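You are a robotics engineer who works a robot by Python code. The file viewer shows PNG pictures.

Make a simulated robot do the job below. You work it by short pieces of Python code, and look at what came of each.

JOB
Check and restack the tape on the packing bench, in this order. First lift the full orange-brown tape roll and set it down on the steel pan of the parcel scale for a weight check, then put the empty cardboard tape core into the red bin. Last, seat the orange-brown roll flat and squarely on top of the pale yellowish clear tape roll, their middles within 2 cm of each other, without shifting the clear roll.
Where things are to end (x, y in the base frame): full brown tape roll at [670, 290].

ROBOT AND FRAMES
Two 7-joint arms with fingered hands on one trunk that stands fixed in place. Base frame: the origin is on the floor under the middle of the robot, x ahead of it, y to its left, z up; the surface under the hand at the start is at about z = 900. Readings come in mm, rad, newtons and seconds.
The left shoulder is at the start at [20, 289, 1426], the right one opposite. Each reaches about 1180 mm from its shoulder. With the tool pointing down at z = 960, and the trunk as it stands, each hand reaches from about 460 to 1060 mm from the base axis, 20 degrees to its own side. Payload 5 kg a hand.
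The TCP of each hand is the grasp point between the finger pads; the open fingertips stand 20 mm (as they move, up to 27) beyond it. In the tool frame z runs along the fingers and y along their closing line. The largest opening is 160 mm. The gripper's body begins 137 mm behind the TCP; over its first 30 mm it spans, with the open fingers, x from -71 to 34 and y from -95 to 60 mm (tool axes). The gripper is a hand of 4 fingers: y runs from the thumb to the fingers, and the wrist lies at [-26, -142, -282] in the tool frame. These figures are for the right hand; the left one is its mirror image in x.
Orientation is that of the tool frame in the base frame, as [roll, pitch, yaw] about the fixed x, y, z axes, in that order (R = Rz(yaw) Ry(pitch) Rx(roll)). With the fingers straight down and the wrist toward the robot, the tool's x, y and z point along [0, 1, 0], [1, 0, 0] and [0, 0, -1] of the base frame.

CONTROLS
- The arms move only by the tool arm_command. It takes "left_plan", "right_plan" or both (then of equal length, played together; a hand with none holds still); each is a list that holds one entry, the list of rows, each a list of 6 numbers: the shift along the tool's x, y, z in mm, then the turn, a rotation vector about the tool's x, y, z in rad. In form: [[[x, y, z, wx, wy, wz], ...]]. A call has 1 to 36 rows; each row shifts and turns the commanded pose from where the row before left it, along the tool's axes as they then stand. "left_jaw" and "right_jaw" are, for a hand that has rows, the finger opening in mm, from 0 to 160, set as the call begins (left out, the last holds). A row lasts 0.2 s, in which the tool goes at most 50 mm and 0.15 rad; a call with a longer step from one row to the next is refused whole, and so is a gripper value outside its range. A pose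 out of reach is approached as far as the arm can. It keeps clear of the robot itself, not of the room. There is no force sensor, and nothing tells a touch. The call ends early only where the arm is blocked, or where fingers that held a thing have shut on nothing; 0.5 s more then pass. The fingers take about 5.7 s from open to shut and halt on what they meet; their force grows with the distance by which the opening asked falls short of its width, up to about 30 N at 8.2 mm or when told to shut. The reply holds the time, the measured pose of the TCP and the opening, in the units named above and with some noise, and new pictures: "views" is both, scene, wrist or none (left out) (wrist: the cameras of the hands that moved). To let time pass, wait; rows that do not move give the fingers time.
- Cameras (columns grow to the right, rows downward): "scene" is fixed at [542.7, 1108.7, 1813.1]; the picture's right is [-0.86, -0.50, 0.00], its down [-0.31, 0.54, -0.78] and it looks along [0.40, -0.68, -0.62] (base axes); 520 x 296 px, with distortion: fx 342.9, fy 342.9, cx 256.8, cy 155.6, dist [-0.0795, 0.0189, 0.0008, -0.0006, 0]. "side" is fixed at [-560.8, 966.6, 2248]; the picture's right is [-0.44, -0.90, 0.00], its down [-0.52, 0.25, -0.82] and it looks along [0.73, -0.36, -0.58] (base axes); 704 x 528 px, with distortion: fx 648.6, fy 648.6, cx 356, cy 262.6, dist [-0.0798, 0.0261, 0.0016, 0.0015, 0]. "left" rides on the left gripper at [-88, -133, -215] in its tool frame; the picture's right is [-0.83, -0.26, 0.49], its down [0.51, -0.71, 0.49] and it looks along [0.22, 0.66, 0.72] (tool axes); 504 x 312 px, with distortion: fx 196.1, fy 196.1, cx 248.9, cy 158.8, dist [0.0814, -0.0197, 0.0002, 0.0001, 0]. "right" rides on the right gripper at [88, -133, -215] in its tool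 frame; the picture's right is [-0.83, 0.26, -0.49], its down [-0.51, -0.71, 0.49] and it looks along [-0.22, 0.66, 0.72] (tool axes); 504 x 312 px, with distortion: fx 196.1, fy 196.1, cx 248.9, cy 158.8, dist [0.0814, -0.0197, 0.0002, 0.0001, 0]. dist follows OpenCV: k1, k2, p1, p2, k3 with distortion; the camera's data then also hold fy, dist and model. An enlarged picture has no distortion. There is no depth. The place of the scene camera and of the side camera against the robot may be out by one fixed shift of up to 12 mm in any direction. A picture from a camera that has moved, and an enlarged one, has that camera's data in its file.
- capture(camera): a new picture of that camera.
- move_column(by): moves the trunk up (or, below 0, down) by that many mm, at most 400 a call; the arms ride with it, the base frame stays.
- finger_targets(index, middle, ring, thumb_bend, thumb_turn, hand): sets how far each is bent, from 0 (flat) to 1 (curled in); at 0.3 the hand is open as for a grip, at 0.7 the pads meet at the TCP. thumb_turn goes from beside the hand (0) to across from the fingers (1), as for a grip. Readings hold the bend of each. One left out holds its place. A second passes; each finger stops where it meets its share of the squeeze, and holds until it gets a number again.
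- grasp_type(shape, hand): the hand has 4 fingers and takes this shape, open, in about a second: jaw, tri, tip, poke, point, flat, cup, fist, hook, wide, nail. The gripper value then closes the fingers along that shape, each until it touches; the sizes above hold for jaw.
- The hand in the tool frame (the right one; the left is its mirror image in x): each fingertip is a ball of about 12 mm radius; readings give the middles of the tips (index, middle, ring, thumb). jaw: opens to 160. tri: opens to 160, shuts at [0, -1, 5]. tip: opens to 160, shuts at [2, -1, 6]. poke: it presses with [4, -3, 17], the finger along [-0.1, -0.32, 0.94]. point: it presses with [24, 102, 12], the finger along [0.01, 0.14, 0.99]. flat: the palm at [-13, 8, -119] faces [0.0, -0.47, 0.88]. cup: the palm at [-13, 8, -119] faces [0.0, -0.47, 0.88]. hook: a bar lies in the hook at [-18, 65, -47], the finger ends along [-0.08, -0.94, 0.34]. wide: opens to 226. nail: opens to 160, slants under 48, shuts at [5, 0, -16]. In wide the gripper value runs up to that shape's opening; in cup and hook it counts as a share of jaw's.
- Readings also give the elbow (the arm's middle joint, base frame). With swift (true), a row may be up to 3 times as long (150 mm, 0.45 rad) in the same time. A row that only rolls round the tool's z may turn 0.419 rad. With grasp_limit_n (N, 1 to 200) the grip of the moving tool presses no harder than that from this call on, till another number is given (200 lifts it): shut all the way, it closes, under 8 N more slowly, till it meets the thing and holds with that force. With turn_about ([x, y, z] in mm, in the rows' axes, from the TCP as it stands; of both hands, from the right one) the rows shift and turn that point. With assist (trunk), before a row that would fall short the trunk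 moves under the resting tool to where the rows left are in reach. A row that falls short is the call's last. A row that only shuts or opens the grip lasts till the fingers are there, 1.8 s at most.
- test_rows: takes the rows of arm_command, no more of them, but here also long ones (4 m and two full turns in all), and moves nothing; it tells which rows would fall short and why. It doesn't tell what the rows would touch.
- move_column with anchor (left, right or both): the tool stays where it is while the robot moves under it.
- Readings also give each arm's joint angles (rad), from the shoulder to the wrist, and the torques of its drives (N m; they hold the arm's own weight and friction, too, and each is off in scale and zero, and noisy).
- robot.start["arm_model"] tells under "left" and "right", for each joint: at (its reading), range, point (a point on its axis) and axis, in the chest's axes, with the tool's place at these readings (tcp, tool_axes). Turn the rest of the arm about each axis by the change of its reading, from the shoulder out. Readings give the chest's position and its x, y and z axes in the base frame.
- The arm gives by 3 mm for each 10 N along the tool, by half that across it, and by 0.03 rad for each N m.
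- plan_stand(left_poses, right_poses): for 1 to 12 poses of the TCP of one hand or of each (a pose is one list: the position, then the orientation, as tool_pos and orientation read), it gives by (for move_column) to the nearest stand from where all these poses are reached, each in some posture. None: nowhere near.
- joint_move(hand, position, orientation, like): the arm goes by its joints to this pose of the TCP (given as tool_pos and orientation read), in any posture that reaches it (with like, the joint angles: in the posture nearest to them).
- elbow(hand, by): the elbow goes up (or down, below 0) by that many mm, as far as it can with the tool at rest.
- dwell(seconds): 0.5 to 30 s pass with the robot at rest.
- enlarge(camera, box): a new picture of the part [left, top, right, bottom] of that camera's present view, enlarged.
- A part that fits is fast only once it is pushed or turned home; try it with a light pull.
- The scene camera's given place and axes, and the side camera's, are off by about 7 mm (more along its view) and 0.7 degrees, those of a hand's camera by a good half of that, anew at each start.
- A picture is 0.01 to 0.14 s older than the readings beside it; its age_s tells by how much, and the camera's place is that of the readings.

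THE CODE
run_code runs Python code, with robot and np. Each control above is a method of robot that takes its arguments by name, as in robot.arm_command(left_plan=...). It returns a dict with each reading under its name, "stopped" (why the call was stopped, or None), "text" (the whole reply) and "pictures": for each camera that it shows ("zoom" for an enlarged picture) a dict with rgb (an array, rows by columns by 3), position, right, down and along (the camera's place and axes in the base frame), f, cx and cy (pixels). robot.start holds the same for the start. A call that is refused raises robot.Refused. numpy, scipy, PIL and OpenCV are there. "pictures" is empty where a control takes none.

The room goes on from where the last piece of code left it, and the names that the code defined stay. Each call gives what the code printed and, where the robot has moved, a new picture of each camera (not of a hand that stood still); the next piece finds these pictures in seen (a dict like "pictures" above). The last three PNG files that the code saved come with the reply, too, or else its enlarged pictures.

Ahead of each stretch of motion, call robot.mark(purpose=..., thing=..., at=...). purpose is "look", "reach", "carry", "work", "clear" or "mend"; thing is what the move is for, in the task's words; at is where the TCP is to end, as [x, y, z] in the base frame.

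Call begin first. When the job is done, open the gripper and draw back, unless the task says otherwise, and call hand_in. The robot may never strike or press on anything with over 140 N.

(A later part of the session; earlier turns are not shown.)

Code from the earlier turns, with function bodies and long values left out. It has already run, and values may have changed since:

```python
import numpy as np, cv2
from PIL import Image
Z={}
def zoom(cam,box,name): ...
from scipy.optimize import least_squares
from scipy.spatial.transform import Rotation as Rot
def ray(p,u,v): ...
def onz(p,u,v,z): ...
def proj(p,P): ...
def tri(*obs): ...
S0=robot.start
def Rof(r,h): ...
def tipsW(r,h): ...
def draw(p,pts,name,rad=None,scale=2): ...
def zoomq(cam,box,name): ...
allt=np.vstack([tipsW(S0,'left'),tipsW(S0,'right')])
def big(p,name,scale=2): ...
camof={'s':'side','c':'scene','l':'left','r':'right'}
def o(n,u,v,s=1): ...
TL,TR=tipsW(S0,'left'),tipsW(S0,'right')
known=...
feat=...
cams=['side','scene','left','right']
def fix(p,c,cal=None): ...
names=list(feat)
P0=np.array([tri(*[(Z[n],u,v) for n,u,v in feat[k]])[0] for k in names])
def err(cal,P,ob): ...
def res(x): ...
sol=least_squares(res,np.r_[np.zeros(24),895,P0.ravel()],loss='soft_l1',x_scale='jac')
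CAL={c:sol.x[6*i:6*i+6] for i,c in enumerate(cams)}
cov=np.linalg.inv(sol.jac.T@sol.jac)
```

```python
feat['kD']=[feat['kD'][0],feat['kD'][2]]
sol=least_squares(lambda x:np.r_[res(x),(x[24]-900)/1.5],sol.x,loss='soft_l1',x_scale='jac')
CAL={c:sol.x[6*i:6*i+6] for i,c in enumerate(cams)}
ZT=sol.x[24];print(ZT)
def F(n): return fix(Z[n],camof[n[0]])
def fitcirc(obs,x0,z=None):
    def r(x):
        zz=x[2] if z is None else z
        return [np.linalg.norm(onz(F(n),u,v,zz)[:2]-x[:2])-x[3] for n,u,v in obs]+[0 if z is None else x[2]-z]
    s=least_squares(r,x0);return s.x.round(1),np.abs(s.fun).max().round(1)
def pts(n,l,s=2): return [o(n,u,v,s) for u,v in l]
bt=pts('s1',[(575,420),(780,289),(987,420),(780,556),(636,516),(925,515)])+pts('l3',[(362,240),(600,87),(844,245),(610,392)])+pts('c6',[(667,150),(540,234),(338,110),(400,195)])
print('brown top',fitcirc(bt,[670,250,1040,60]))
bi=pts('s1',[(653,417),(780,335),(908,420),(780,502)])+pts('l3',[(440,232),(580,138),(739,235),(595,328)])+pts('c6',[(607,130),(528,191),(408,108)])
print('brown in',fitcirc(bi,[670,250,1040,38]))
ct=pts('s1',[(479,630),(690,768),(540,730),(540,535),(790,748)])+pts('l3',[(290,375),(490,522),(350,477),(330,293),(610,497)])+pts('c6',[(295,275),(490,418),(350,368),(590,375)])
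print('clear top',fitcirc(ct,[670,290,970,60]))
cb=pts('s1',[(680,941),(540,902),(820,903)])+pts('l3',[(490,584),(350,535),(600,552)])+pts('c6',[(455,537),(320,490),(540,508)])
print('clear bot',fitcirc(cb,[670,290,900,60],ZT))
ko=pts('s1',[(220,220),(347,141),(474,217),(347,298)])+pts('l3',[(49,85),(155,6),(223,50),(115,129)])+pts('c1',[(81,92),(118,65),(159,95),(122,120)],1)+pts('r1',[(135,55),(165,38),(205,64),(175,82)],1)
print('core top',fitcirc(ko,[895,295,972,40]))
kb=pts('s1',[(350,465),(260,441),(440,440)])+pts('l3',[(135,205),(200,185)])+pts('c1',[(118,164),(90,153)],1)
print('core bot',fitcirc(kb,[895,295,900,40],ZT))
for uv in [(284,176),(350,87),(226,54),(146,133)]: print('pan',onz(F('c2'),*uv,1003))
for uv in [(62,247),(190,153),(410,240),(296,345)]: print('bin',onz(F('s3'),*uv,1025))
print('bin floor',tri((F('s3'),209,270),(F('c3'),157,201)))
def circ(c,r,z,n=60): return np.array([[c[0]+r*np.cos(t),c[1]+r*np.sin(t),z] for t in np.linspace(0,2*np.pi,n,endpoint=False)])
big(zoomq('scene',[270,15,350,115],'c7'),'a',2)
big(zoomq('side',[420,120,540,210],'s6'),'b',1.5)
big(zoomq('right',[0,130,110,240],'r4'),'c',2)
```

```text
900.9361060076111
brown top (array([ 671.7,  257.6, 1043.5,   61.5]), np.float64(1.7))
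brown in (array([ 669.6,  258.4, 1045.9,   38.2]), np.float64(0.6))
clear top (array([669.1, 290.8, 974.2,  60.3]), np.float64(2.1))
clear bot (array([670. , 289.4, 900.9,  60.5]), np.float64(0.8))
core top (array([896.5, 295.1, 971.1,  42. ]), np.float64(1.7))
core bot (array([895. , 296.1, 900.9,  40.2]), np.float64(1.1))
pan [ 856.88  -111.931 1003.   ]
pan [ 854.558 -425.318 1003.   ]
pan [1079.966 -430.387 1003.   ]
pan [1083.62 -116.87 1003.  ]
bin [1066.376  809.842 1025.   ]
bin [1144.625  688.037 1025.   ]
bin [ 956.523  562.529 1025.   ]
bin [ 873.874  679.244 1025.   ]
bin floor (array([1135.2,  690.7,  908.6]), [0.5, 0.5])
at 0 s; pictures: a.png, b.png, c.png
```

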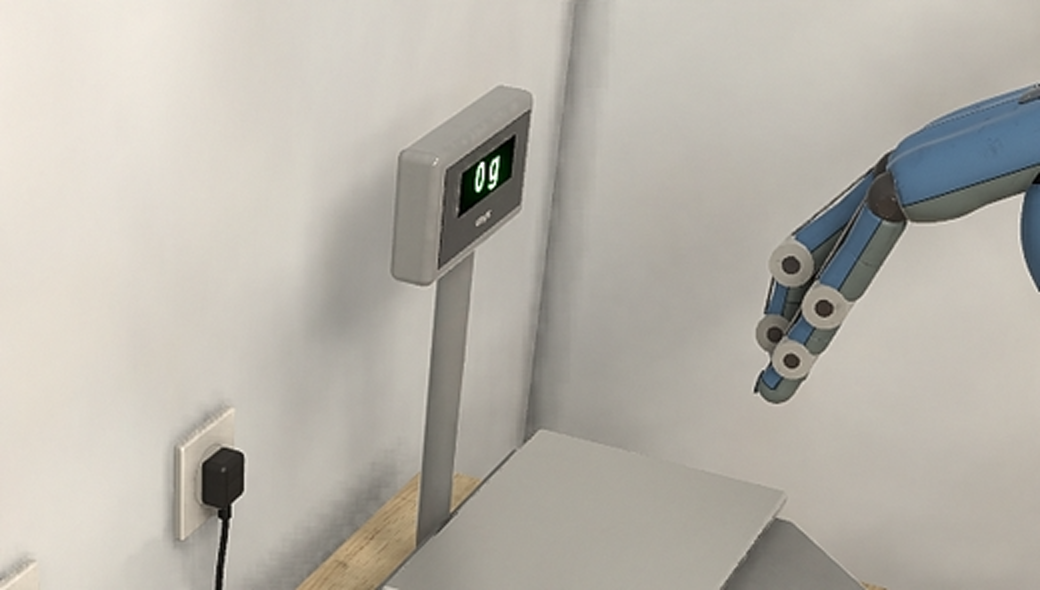

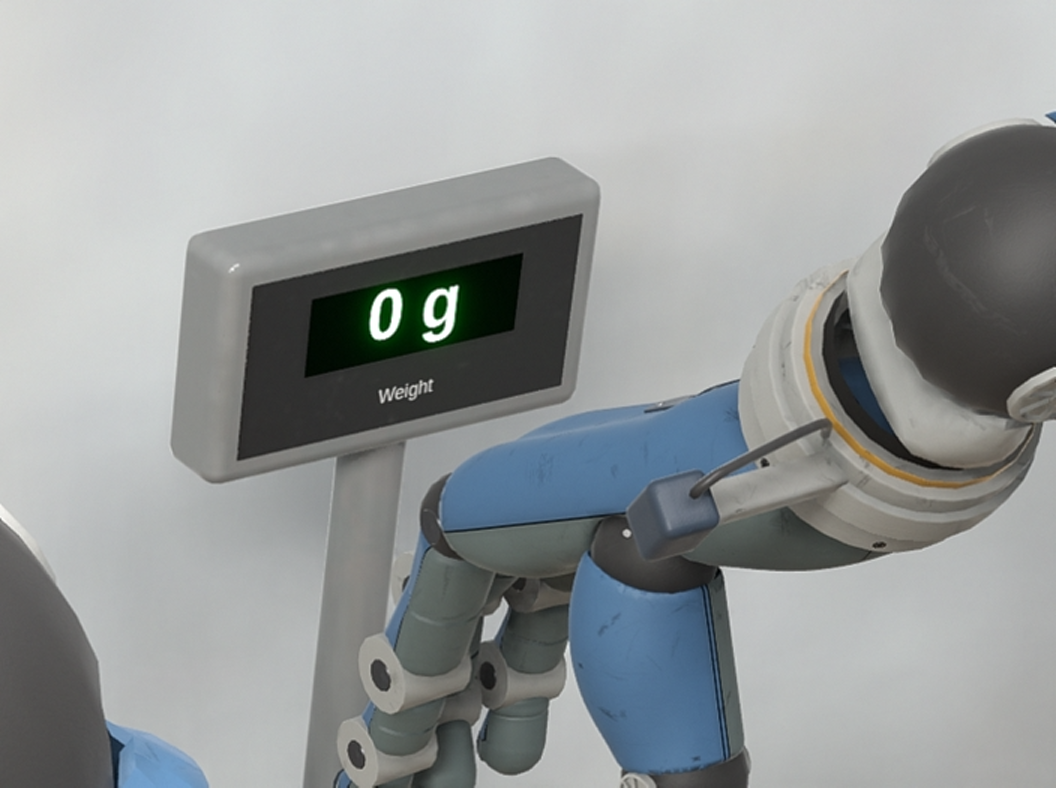

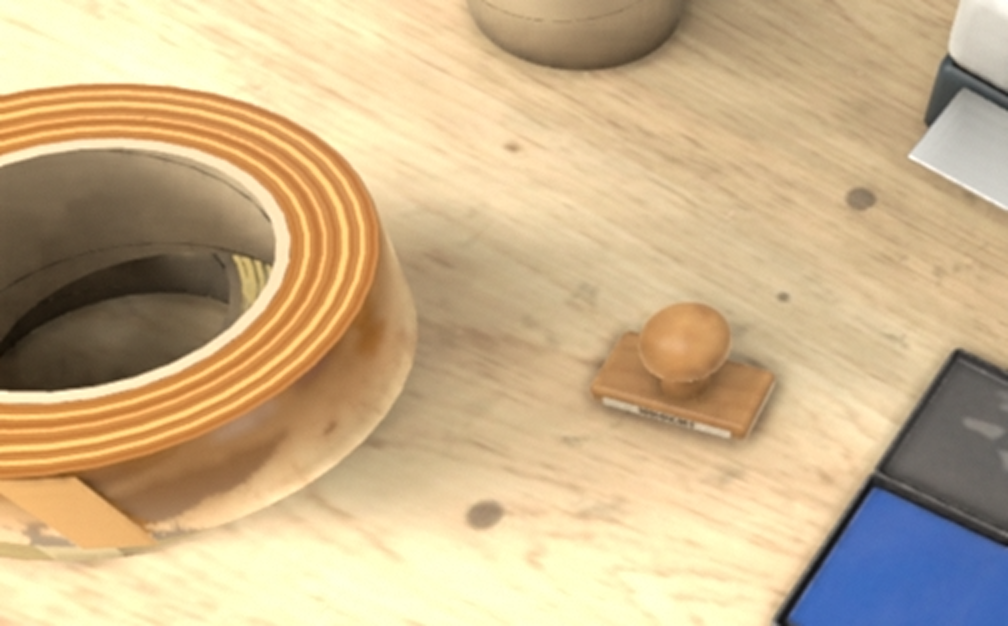

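```python
sc=fix(S0['pictures']['scene'],'scene');sd=fix(S0['pictures']['side'],'side');lf=fix(S0['pictures']['left'],'left');rt=fix(S0['pictures']['right'],'right')
print('right wall',onz(F('c6'),890/2,303/2,0),onz(F('c6'),1038/2,356/2,0))
print('display',tri((F('c7'),445/2,172/2),(F('s6'),253/1.5,287/1.5)),tri((F('c7'),439/2,270/2),(F('s6'),238/1.5,460/1.5)),tri((F('c7'),529/2,110/2),(F('s6'),582/1.5,214/1.5)))
print('plug',tri((sc,224,124),(lf,318,21),(rt,201,64)))
def ony(p,u,v,y):
    o_,d=ray(p,u,v); return o_+d*(y-o_[1])/d[1]
Rr=Rof(S0,'right');pr=np.array(S0['right_tool_pos'])
for n,(u,v,x) in dict(mcp=(432,8,20),pip=(314,206,25),dip=(251,307,24),tip=(223,354,11),tmcp=(797,228,18),tip_=(810,389,16),ttip=(816,470,0),mpip=(250,124,-6),mdip=(218,257,-6)).items():
    print(n,(ony(F('c4'),u/2,v/2,-65+x)-pr)@Rr)
big(zoomq('scene',[225,130,305,215],'c8'),'a',2)
big(zoomq('left',[280,35,380,145],'l4'),'b',2)
big(zoomq('right',[60,35,170,145],'r5'),'c',2)
def Rdown(yaw_deg,tilt_deg=0):
    R0=np.array([[0,1,0],[1,0,0],[0,0,-1.]])
    return Rot.from_euler('z',yaw_deg,degrees=True).as_matrix()@Rot.from_euler('y',-tilt_deg,degrees=True).as_matrix()@R0
def pose(p,R): return [float(a) for a in list(p)+list(Rot.from_matrix(R).as_euler('xyz'))]
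for t in [0,5,10,15]:
    print(t,robot.plan_stand(left_poses=[pose([895,295,960],Rdown(34,t)),pose([1000,665,965],Rdown(34,t)),pose([1000,665,1120],Rdown(34,t))])['text'])
print(robot.plan_stand(right_poses=[pose([670,258,1035],Rdown(30)),pose([670,290,1035],Rdown(30)),pose([960,-270,1065],Rdown(0))])['text'])
```

```text
right wall [ 491.083 -850.119   -0.   ] [ 369.77  -851.945    0.   ]
display (array([1091.6, -191.5, 1307.5]), [0.5, 0.5]) (array([1089.3, -190.5, 1234.5]), [0.1, 0.1]) (array([1091.7, -346.4, 1307.8]), [0.3, 0.3])
plug (array([1228.7,  169.3, 1061. ]), [0.9, 1.6, 1.4])
mcp [  19.556   47.779 -120.604]
pip [ 24.833  68.848 -55.514]
dip [ 23.992  81.936 -18.383]
tip [11.094 90.639  5.287]
tmcp [ 17.639 -68.602 -76.631]
tip_ [ 15.819 -84.911 -28.365]
ttip [ -0.059 -92.259   3.702]
mpip [ -6.177 100.301 -64.356]
mdip [ -5.994 102.187 -18.987]
0 by: None
5 by: None
10 by: None
15 by: None
by: -100.0
at 0 s; pictures: scene, side, a.png, b.png, c.png
```

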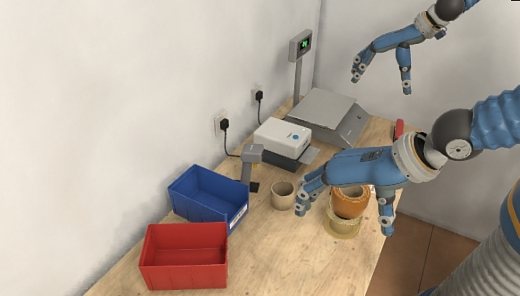

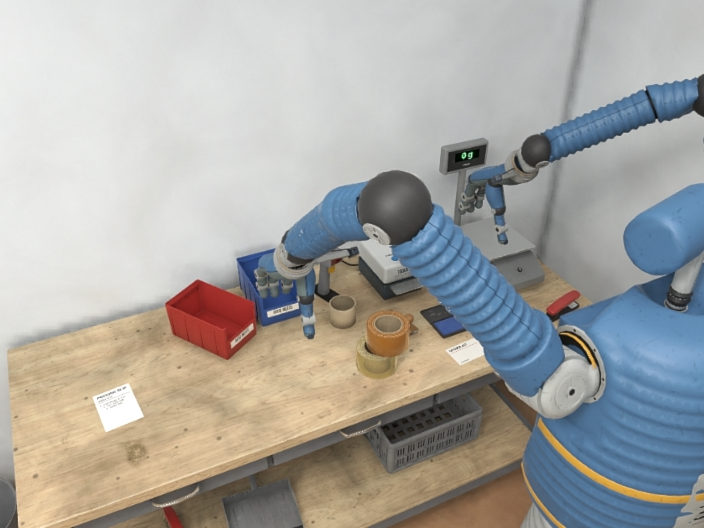

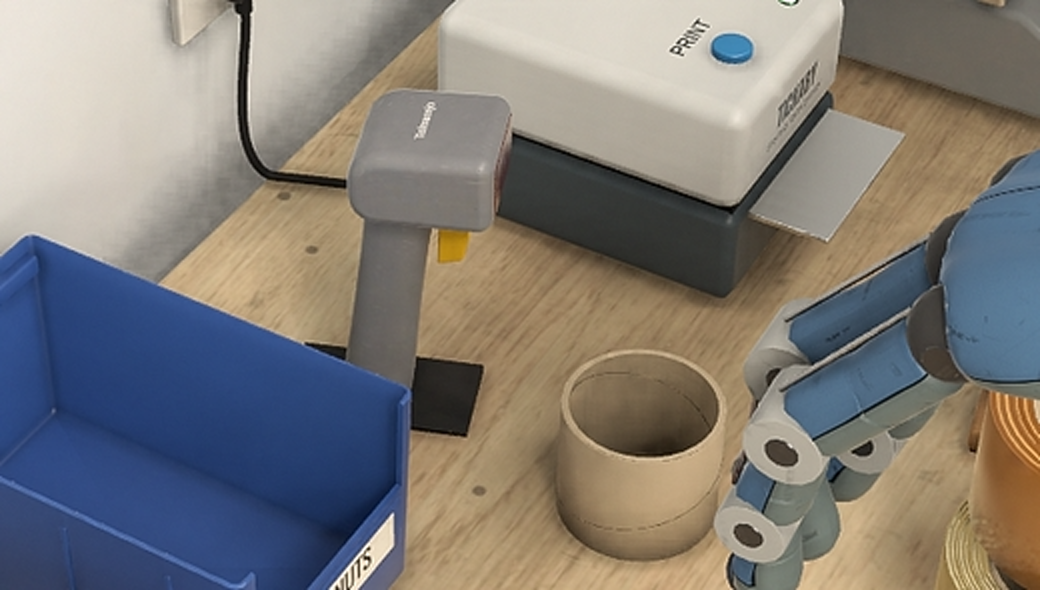

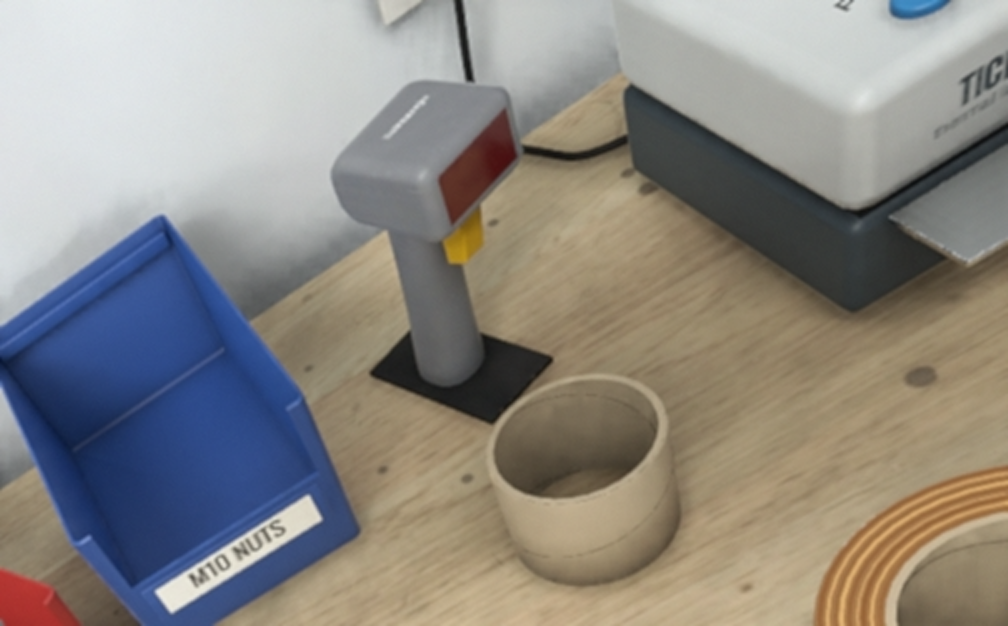

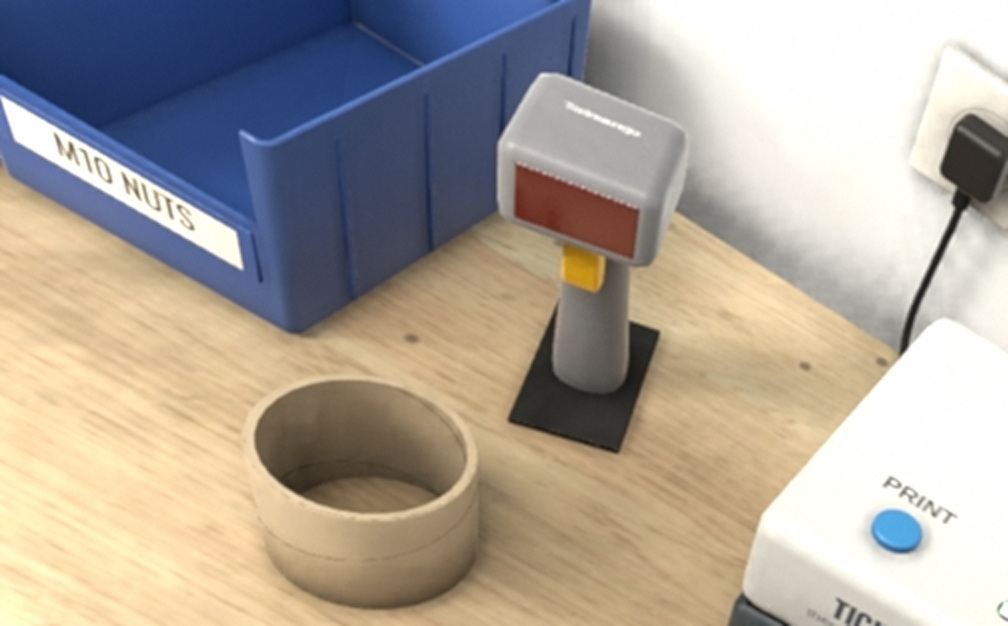

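```python
def T2(*l): return tri(*[(F(n),(u+.5)/2-.5,(v+.5)/2-.5) for n,u,v in l])
print('scanner win',T2(('l4',438,179),('r5',516,164)),T2(('l4',505,108),('r5',639,207)),T2(('l4',451,223),('r5',514,216)),T2(('l4',518,156),('r5',634,260)))
print('scanner base',onz(F('l4'),493/2,420/2,903),onz(F('l4'),552/2,359/2,903))
print('blue corner',T2(('l4',303,397),('r5',270,143),('c8',409,390)))
print('red front wall top',tri((F('s3'),405,305),(F('c3'),296,176)))
for t in [10,15,20,25]:
    print(t,[robot.plan_stand(left_poses=[p])['text'] for p in [pose([895,295,960],Rdown(20,t)),pose([995,662,965],Rdown(30,t)),pose([995,662,1040],Rdown(30,t))]])
for p in [pose([670,258,1035],Rdown(30)),pose([670,258,1035],Rdown(15)),pose([670,258,1035],Rdown(0)),pose([670,290,1035],Rdown(30)),pose([960,-270,1065],Rdown(0)),pose([945,-250,1065],Rdown(0))]:
    print(robot.plan_stand(right_poses=[p])['text'])
def rows_from(p0,R0,poses):
    rows=[];p=np.array(p0,float);R=R0
    for q,Q in poses:
        rows.append([float(a) for a in list(R.T@(np.array(q)-p))+list(Rot.from_matrix(R.T@Q).as_rotvec())]);p=np.array(q,float);R=Q
    return rows
pl,Rl=np.array(S0['left_tool_pos']),Rof(S0,'left')
print(robot.test_rows(left_plan=[rows_from(pl,Rl,[([860,290,1080],Rdown(20,15)),([895,295,960],Rdown(20,15)),([860,290,1080],Rdown(20,15)),([900,605,1080],Rdown(30,15)),([995,662,1050],Rdown(30,15)),([995,662,965],Rdown(30,15))])])['text'])
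print(robot.test_rows(right_plan=[rows_from(pr,Rr,[([670,258,1140],Rdown(25)),([670,258,1035],Rdown(25)),([670,258,1170],Rdown(25)),([950,-260,1170],Rdown(0)),([950,-260,1065],Rdown(0))])])['text'])
```

```text
scanner win (array([ 987.7,  291.9, 1083.1]), [0.2, 0.2]) (array([1004.5,  246.8, 1083.9]), [0.3, 0.3]) (array([ 987.4,  291.7, 1055.5]), [0.8, 0.8]) (array([1004.2,  245.7, 1054.5]), [0.4, 0.4])
scanner base [998.23  297.076 903.   ] [1015.51   248.053  903.   ]
blue corner (array([ 975.7,  394.4, 1023.8]), [0.8, 0.6, 0.4])
red front wall top (array([943.3, 577. , 971.9]), [1.8, 1.8])
10 ['by: -200.0', 'by: None', 'by: None']
15 ['by: -100.0', 'by: None', 'by: None']
20 ['by: -100.0', 'by: -200.0', 'by: -100.0']
25 ['by: 0.0', 'by: -200.0', 'by: -100.0']
by: -100.0
by: -100.0
by: -100.0
by: -100.0
by: 0.0
by: 0.0
every row is in reach
left fingertips at the last pose, as now bent (base frame): [[1076.0, 696.0, 986.0], [1063.0, 723.0, 985.0], [1048.0, 747.0, 992.0], [917.0, 617.0, 940.0]]
every row is in reach
right fingertips at the last pose, as now bent (base frame): [[1040.0, -250.0, 1061.0], [1041.0, -280.0, 1060.0], [1042.0, -309.0, 1066.0], [856.0, -261.0, 1063.0]]
at 0 s; pictures: scene, side
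```

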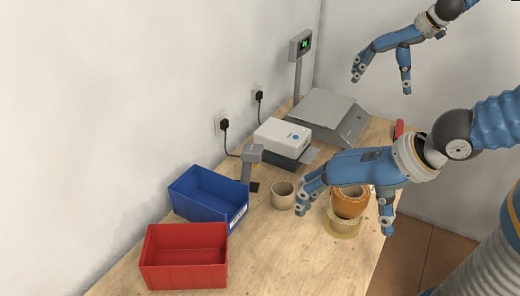

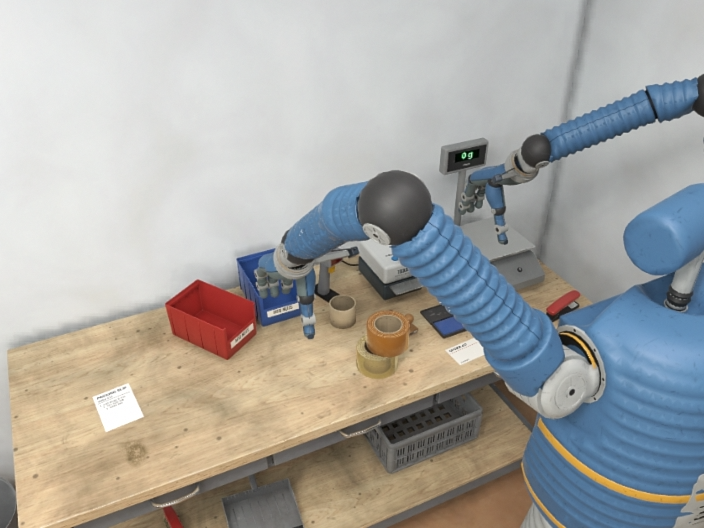

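```python
from scipy.spatial.transform import Slerp
def path(p0,R0,wps,vmax=42,acc=11,v0=6,v1=3,wmax=0.09):
    # wps: (pos,R,blend radius,speed limit on the leg that ends there)
    P=[np.array(p0,float)]+[np.array(w[0],float) for w in wps]
    Rs=Rot.from_matrix(np.array([R0]+[w[1] for w in wps]))
    L=[np.linalg.norm(P[i+1]-P[i]) for i in range(len(wps))]
    S=np.r_[0,np.cumsum(L)]
    u=np.linspace(0,S[-1],max(200,int(S[-1]*2)))
    X=np.stack([np.interp(u,S,[p[k] for p in P]) for k in range(3)],1)
    for i in range(1,len(wps)):
        b=wps[i-1][2]
        b0,b1=(b if isinstance(b,tuple) else (b,b))
        if b0<=0: continue
        A=P[i]+(P[i-1]-P[i])*b0/L[i-1];B=P[i]+(P[i+1]-P[i])*b1/L[i]
        m=(u>=S[i]-b0)&(u<=S[i]+b1);t=((u[m]-S[i]+b0)/(b0+b1))[:,None]
        X[m]=(1-t)**2*A+2*t*(1-t)*P[i]+t*t*B
    ds=np.linalg.norm(np.diff(X,axis=0),axis=1)
    seg=np.clip(np.searchsorted(S,u,side='right')-1,0,len(wps)-1)
    v=np.array([min(vmax,wps[k][3]) for k in seg],float)
    ang=[(Rs[i].inv()*Rs[i+1]).magnitude() for i in range(len(wps))]
    v=np.minimum(v,[wmax*L[k]/max(ang[k],1e-6) for k in seg])
    Tn=np.diff(X,axis=0)/np.maximum(ds,1e-9)[:,None]
    kap=np.linalg.norm(np.diff(Tn,axis=0),axis=1)/np.maximum(ds[1:],1e-9)
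    v[1:-1]=np.minimum(v[1:-1],np.maximum(8,np.sqrt(1.5*acc/np.maximum(kap,1e-9))))
    v[0]=min(v[0],v0);v[-1]=min(v[-1],v1)
    for i in range(1,len(v)): v[i]=min(v[i],np.sqrt(v[i-1]**2+2*acc*ds[i-1]))
    for i in range(len(v)-2,-1,-1): v[i]=min(v[i],np.sqrt(v[i+1]**2+2*0.7*acc*ds[i]))
    t=np.r_[0,np.cumsum(ds/(0.5*(v[1:]+v[:-1])))]
    n=int(np.ceil(t[-1]));tt=np.linspace(0,t[-1],n+1)[1:]
    uu=np.clip(np.interp(tt,t,u),0,S[-1]);sl=Slerp(S,Rs)
    return [(np.array([np.interp(a,u,X[:,k]) for k in range(3)]),sl(a).as_matrix()) for a in uu]
ST=S0
def cur(h): return np.array(ST[h+'_tool_pos'],float),Rof(ST,h)
def rep(r,h):
    print('t',r['time'],'stopped',r['stopped'])
    for k in ['tool_pos','orientation','finger_gap','bend','fingertips','joint angles','joint torques','elbow']: print(' ',k,r[h+'_'+k])
    print('  chest',r['chest position'])
def go(h,wps,jaw=None,test=True,pk={},**kw):
    global ST
    p,R=cur(h);ps=path(p,R,wps,**pk);rows=rows_from(p,R,ps)
    print(len(rows),'rows')
    assert len(rows)<=36
    if test:
        t=robot.test_rows(**{h+'_plan':[rows]})['text']
        if not t.startswith('every row'): print('TEST:',t);raise RuntimeError('not in reach')
    a={h+'_plan':[rows]}
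    if jaw is not None: a[h+'_jaw']=jaw
    ST=robot.arm_command(**a,**kw);rep(ST,h);return ST
def grip(h,jaw,n=1,**kw):
    global ST
    ST=robot.arm_command(**{h+'_plan':[[[0]*6]*n],h+'_jaw':jaw},**kw);rep(ST,h);return ST
print('tab',onz(F('r4'),0,240,1045),onz(F('r4'),38,239,1045))
dz=np.array([0,0,120])
def tst(h,l):
    p,R=cur(h);print(robot.test_rows(**{h+'_plan':[rows_from(p,R,[(np.array(a)+dz,b) for a,b in l])]})['text'])
tst('right',[([670,258,1110],Rdown(20)),([670,258,1035],Rdown(20)),([670,258,1150],Rdown(20)),([800,-120,1150],Rdown(5)),([945,-260,1130],Rdown(0)),([945,-260,1065],Rdown(0)),([945,-260,1130],Rdown(0)),([800,-120,1150],Rdown(5)),([670,290,1100],Rdown(20)),([670,290,1035],Rdown(20)),([670,290,1130],Rdown(20)),([650,100,1190],Rdown(10))])
for t in [10,12,15]:
    tst('left',[([860,290,1040],Rdown(20,t)),([895,295,958],Rdown(20,t)),([860,300,1060],Rdown(20,t)),([860,575,1070],Rdown(32,t)),([998,664,1060],Rdown(32,t)),([998,664,962],Rdown(32,t))])
```

```text
tab [ 616.993  226.86  1045.   ] [ 623.464  215.044 1045.   ]
every row is in reach
right fingertips at the last pose, as now bent (base frame): [[736.0, 124.0, 1307.0], [742.0, 95.0, 1306.0], [749.0, 67.0, 1312.0], [557.0, 81.0, 1309.0]]
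every row is in reach
left fingertips at the last pose, as now bent (base frame): [[1079.0, 701.0, 1095.0], [1064.0, 728.0, 1094.0], [1049.0, 752.0, 1100.0], [919.0, 615.0, 1065.0]]
every row is in reach
left fingertips at the last pose, as now bent (base frame): [[1079.0, 701.0, 1098.0], [1064.0, 727.0, 1098.0], [1048.0, 752.0, 1104.0], [920.0, 615.0, 1062.0]]
every row is in reach
left fingertips at the last pose, as now bent (base frame): [[1078.0, 701.0, 1103.0], [1063.0, 727.0, 1102.0], [1047.0, 751.0, 1108.0], [921.0, 616.0, 1057.0]]
at 0 s; pictures: scene, side
```

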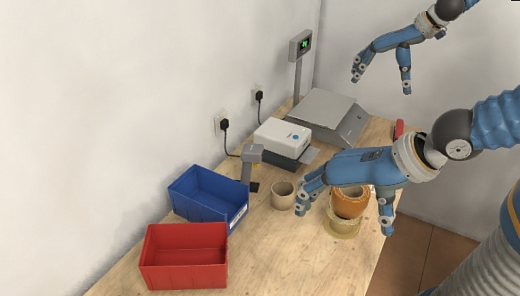

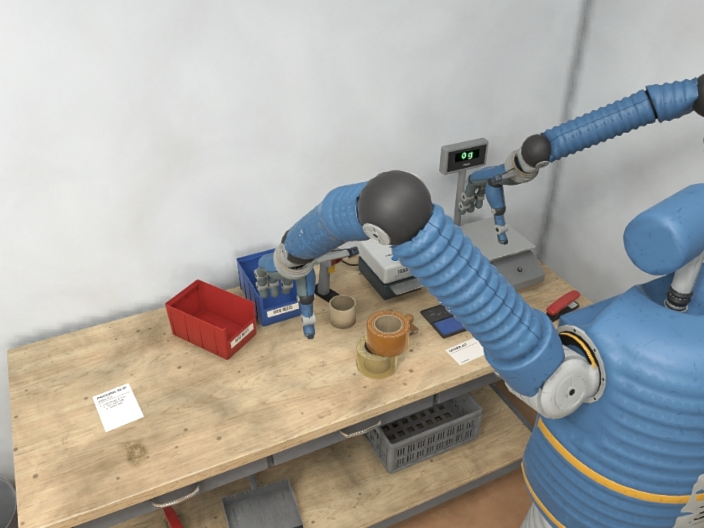

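```python
RB=Rdown(15)
gB=np.array([670.3,258,1035])+RB[:,0]*3
robot.mark(purpose='reach',thing='full orange-brown tape roll',at=[float(a) for a in gB])
ST=robot.move_column(by=-120);rep(ST,'right')
go('right',[(gB+[0,0,100],RB,(90,55),42),(gB,RB,0,20)])
```

```text
t 2.2 stopped None
  tool_pos [708.4, -65.0, 1155.8]
  orientation [-3.14, 0.004, 1.57]
  finger_gap 159.7
  bend [0.3, 0.3, 0.3, 0.3, 0.97]
  fingertips [[11.1, 90.6, 5.1], [-19.4, 91.6, 5.9], [-47.5, 93.3, 0.1], [0.1, -92.9, 3.4]]
  joint angles [2.442, 0.267, 0.757, 1.81, 1.635, 0.794, -1.714]
  joint torques [46.55, -1.2, 16.74, -16.32, -2.05, -0.43, 1.09]
  elbow [321.4, -384.4, 1623.9]
  chest [8.7, 2.5, 1304.7]
15 rows
t 6.3 stopped None
  tool_pos [667.2, 259.0, 1039.4]
  orientation [3.141, -0.001, 1.832]
  finger_gap 159.8
  bend [0.3, 0.3, 0.3, 0.3, 0.97]
  fingertips [[11.1, 90.6, 5.1], [-19.4, 91.6, 5.9], [-47.5, 93.3, 0.1], [0.1, -92.9, 3.4]]
  joint angles [2.14, -0.255, 0.944, 1.421, 1.569, 0.798, -1.642]
  joint torques [47.35, 12.58, 16.3, -15.42, -2.02, -0.05, 0.97]
  elbow [391.0, -151.2, 1519.9]
  chest [8.8, 6.1, 1305.2]
at 6 s; pictures: scene, right, left, side
```

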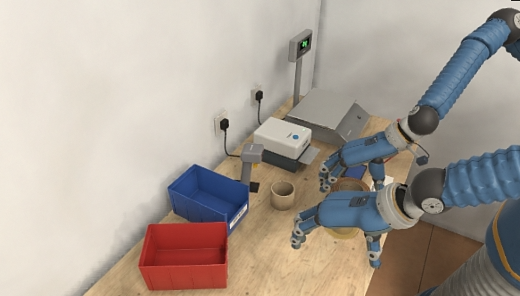

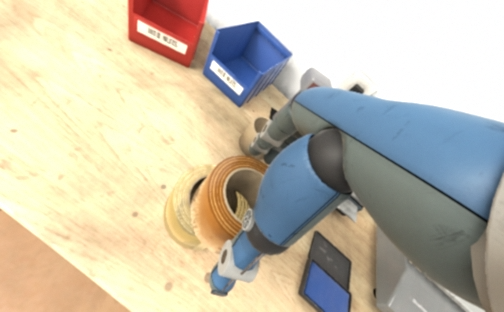

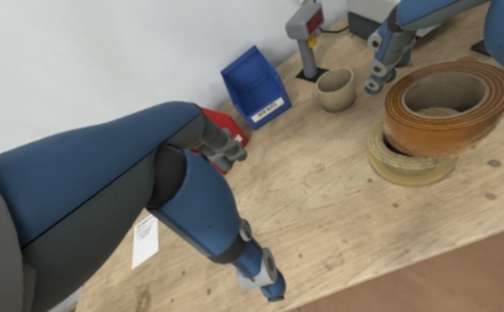

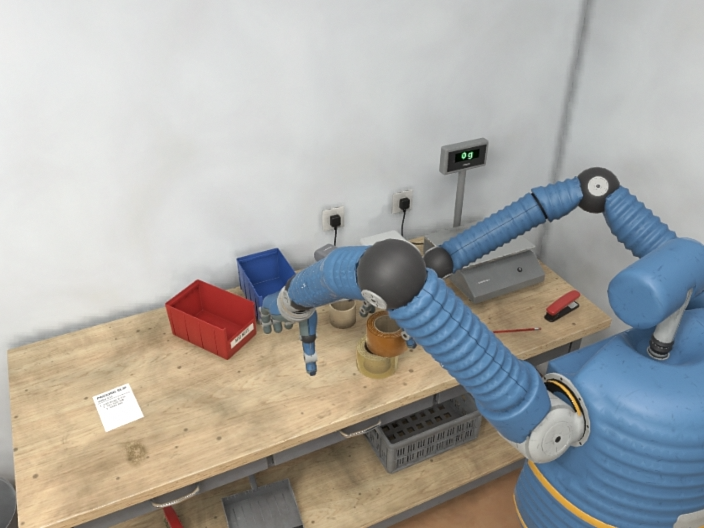

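```python
def over(cam,box,curves,name,scale=2,tips=None):
    p=fix(zoomq(cam,box,'tmp_'+name),cam)
    im=cv2.resize(p['rgb'],None,fx=scale,fy=scale,interpolation=cv2.INTER_CUBIC).copy()
    for c in curves:
        for u,v in proj(p,c):
            if abs(u)<5000 and abs(v)<5000: cv2.circle(im,(int(((u+.5)*scale-.5)*16),int(((v+.5)*scale-.5)*16)),20,(0,255,0),-1,cv2.LINE_AA,4)
    if tips is not None:
        for P,(u,v) in zip(tips,proj(p,tips)):
            z=(P-p['position'])@p['along']
            cv2.circle(im,(int(((u+.5)*scale-.5)*16),int(((v+.5)*scale-.5)*16)),int(12*p['f']/z*scale*16),(255,0,0),1,cv2.LINE_AA,4)
    Image.fromarray(im).save(name+'.png');return p
cv=[circ([670.3,258],61,1045),circ([670,290],60.5,973),circ([895,295],41,972)]
over('right',[150,120,330,300],cv,'a',tips=tipsW(ST,'right'))
over('left',[310,40,504,200],cv,'b',tips=tipsW(ST,'right'))
over('side',[320,280,440,390],cv,'c',1.5,tips=tipsW(ST,'right'));
```

```text
at 6 s; pictures: a.png, b.png, c.png
```

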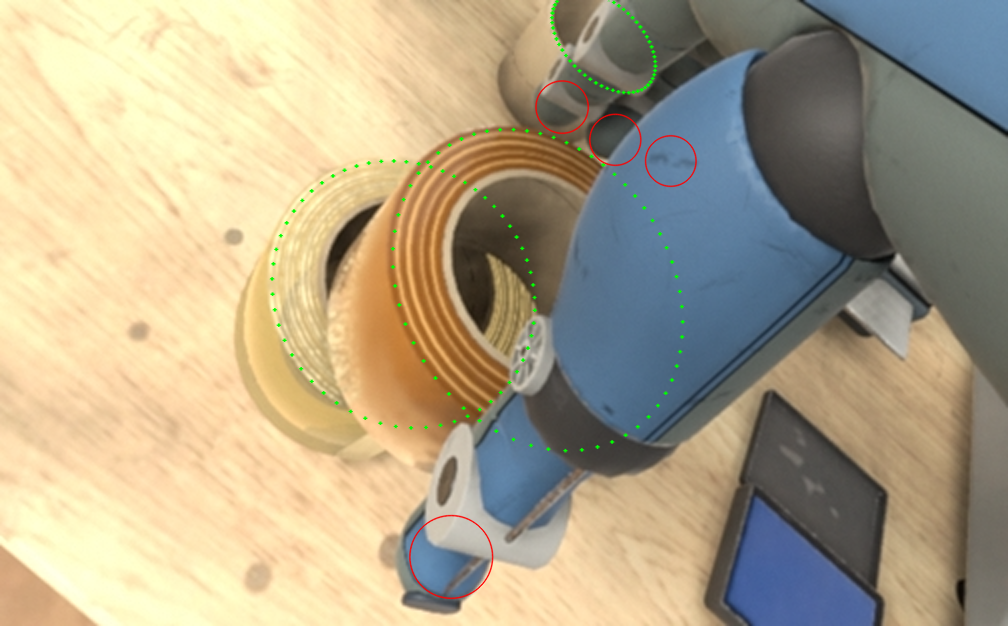

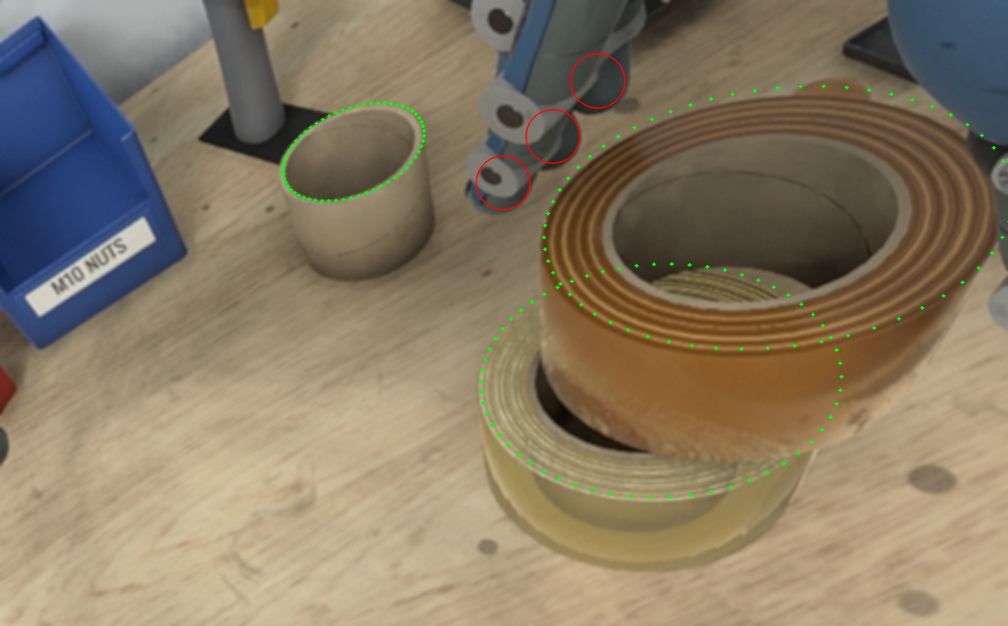

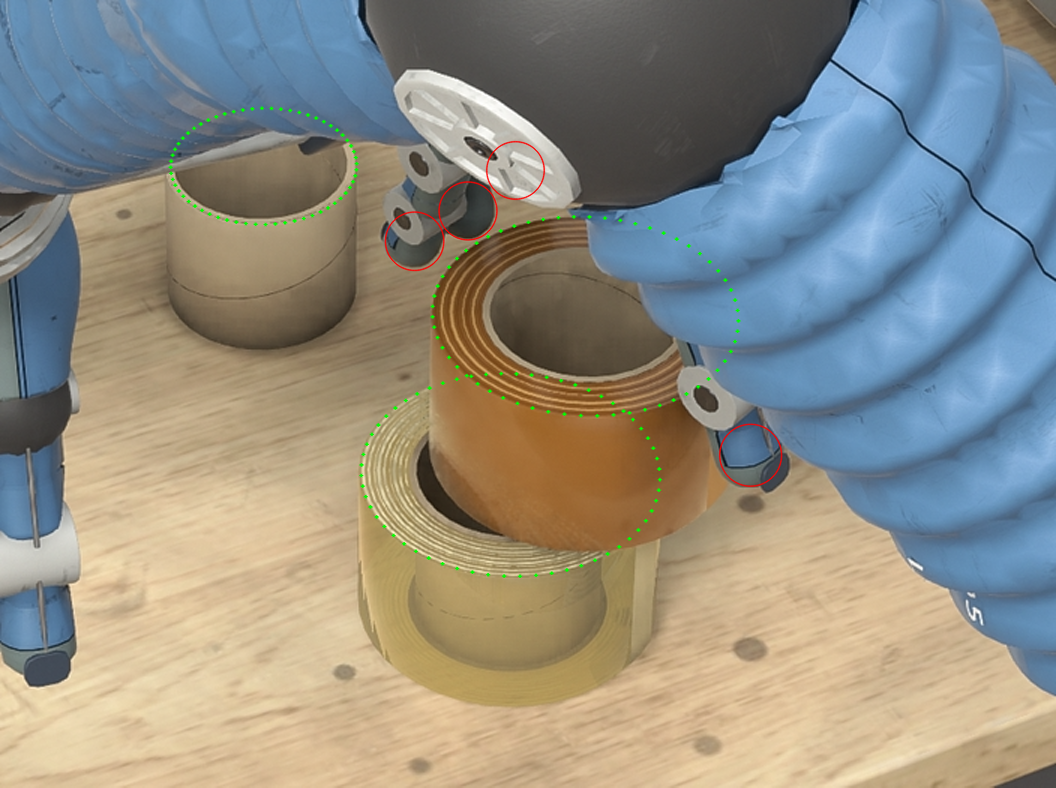

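```python
def nudge(h,tgt,R=None,n=2,wait=0,jaw=None,**kw):
    global ST
    p,R0=cur(h);R=R0 if R is None else R
    sl=Slerp([0,1],Rot.from_matrix([R0,R]))
    rows=rows_from(p,R0,[(p+(np.array(tgt)-p)*k/n,sl(k/n).as_matrix()) for k in range(1,n+1)])+[[0]*6]*wait
    a={h+'_plan':[rows]}
    if jaw is not None: a[h+'_jaw']=jaw
    ST=robot.arm_command(**a,**kw);rep(ST,h);return ST
nudge('right',gB+[0,0,-1],RB,n=2,wait=8,jaw=106)
over('right',[150,120,330,300],cv,'a',tips=tipsW(ST,'right'))
over('left',[310,40,504,200],cv,'b',tips=tipsW(ST,'right'))
over('side',[320,280,440,390],cv,'c',1.5,tips=tipsW(ST,'right'));
print(tipsW(ST,'right'))
```

```text
t 8.4 stopped None
  tool_pos [668.6, 260.0, 1032.5]
  orientation [-3.14, -0.001, 1.832]
  finger_gap 115.5
  bend [0.41, 0.41, 0.44, 0.41, 0.99]
  fingertips [[10.8, 68.7, 5.7], [-20.3, 70.1, 6.2], [-47.4, 64.3, 0.0], [0.6, -70.1, 5.5]]
  joint angles [2.128, -0.26, 0.939, 1.41, 1.566, 0.794, -1.644]
  joint torques [48.92, 13.03, 15.75, -16.1, -2.24, 0.01, 1.03]
  elbow [388.9, -150.7, 1514.5]
  chest [9.0, 6.3, 1305.1]
[[ 732.17   288.178 1026.701]
 [ 741.553  258.495 1026.168]
 [ 742.96   230.813 1032.35 ]
 [ 600.713  242.48  1027.112]]
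at 8 s; pictures: scene, right, side, a.png, b.png, c.png
```

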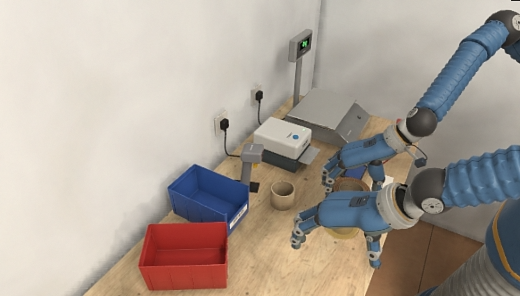

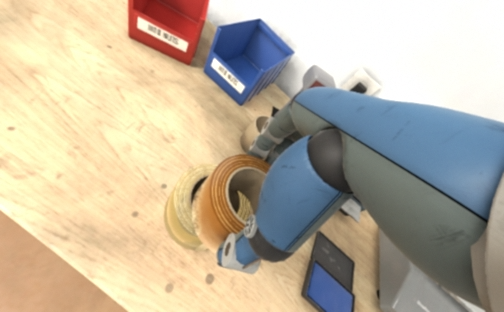

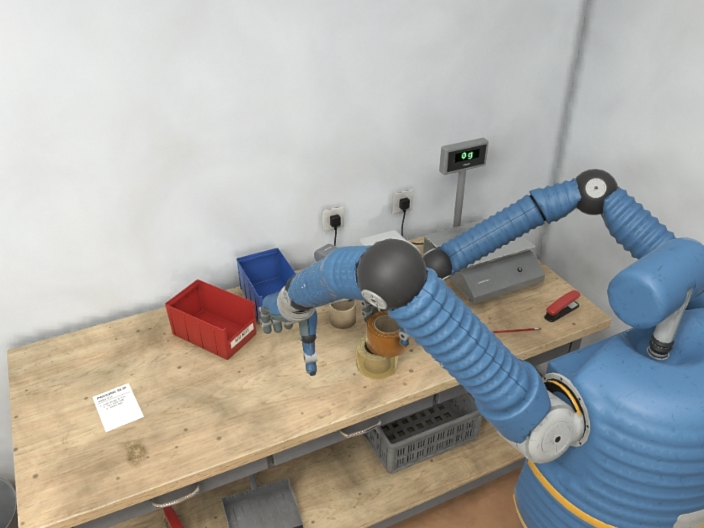

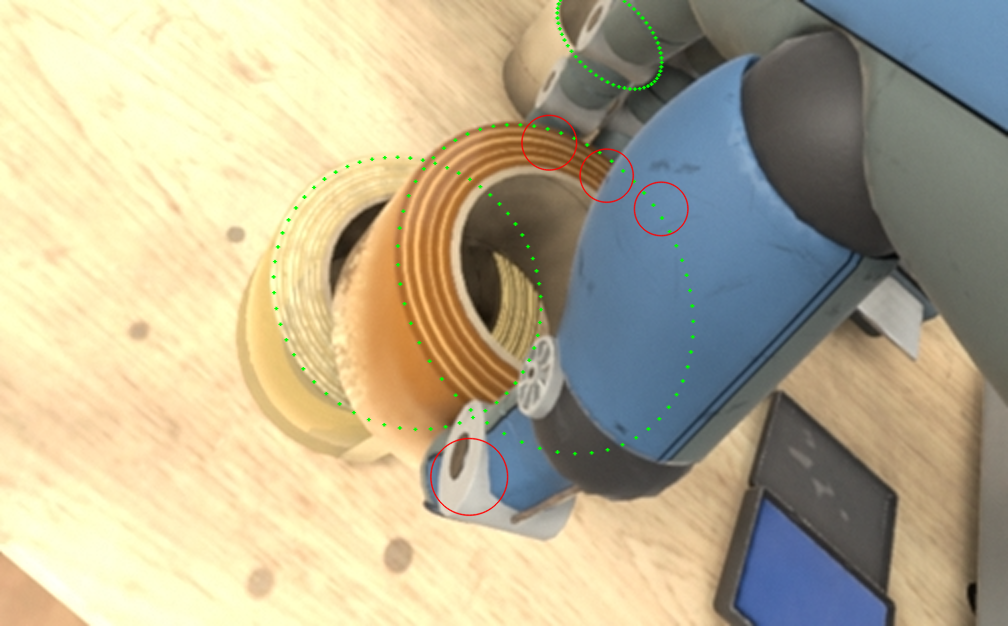

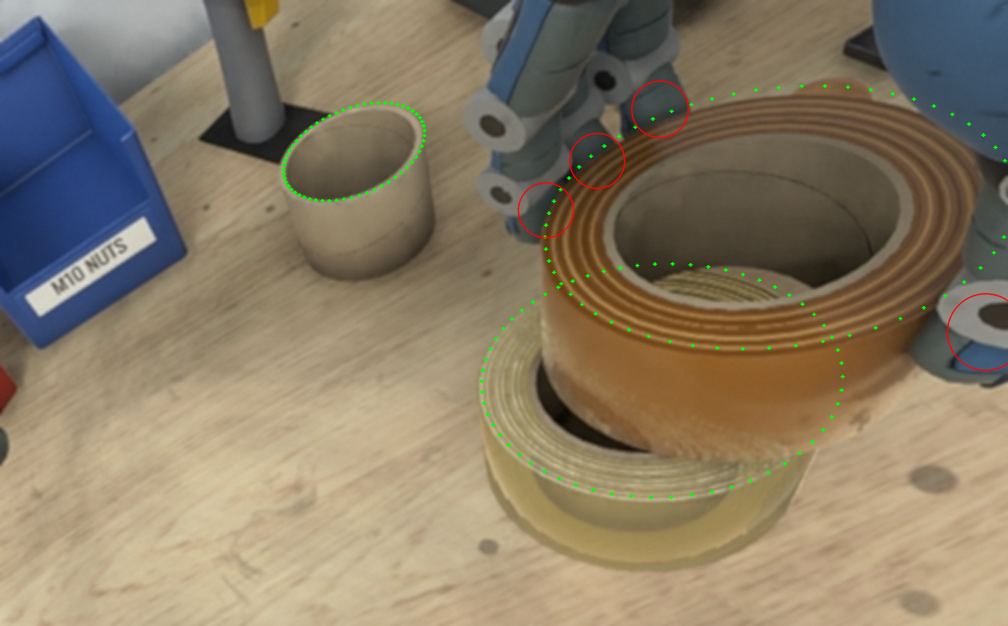

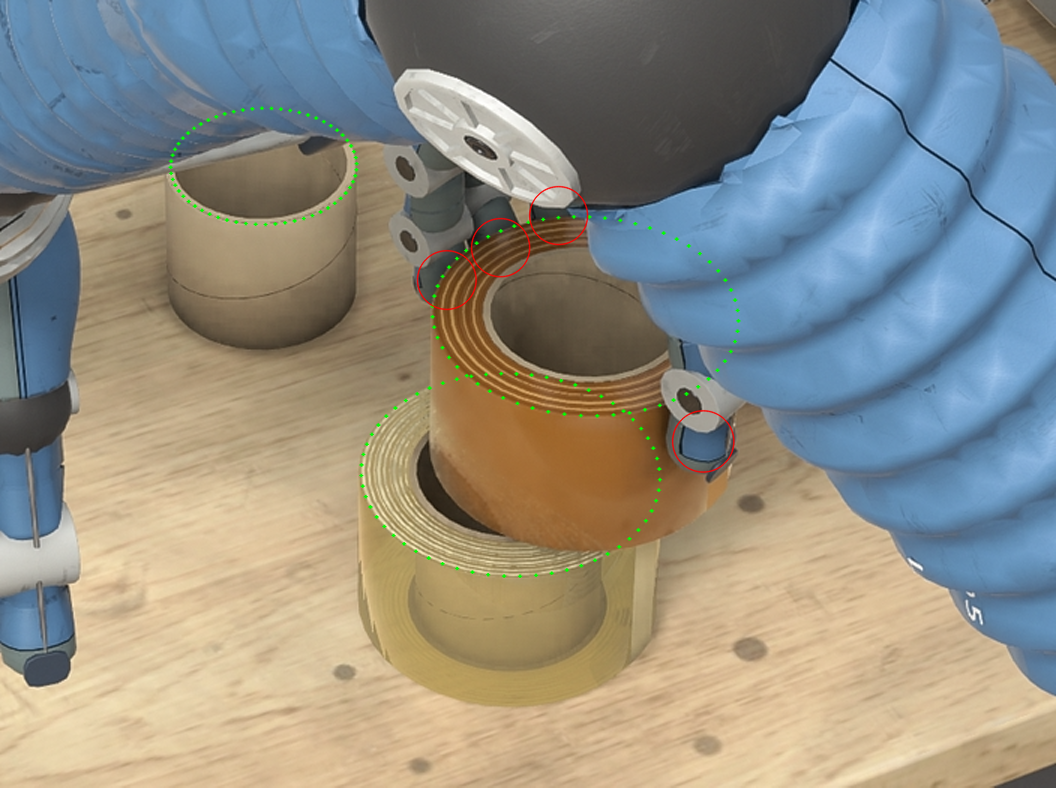

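```python
gB_meas=cur('right')[0]
robot.mark(purpose='carry',thing='full orange-brown tape roll to the steel pan of the parcel scale',at=[945,-258,1062])
go('right',[(gB_meas+[0,0,35],RB,0,20)])
cv=[circ([670.3,258],60,1045+cur('right')[0][2]-gB_meas[2]),circ([670.3,258],60,973+cur('right')[0][2]-gB_meas[2]),circ([670,290],60.5,973)]
over('right',[150,120,330,300],cv,'a')
over('left',[310,20,504,200],cv,'b')
over('side',[320,280,440,390],cv,'c',1.5);
```

```text
4 rows
t 9.6 stopped None
  tool_pos [669.3, 262.5, 1066.8]
  orientation [-3.14, -0.001, 1.832]
  finger_gap 115.5
  bend [0.41, 0.41, 0.44, 0.41, 0.99]
  fingertips [[10.8, 68.7, 5.7], [-20.3, 70.1, 6.2], [-47.4, 64.3, 0.0], [0.6, -70.1, 5.5]]
  joint angles [2.157, -0.239, 0.981, 1.398, 1.613, 0.831, -1.703]
  joint torques [50.8, 14.01, 18.89, -16.27, -2.48, -0.17, 1.04]
  elbow [389.7, -154.3, 1528.0]
  chest [9.3, 6.3, 1305.1]
at 10 s; pictures: scene, right, side, a.png, b.png, c.png
```

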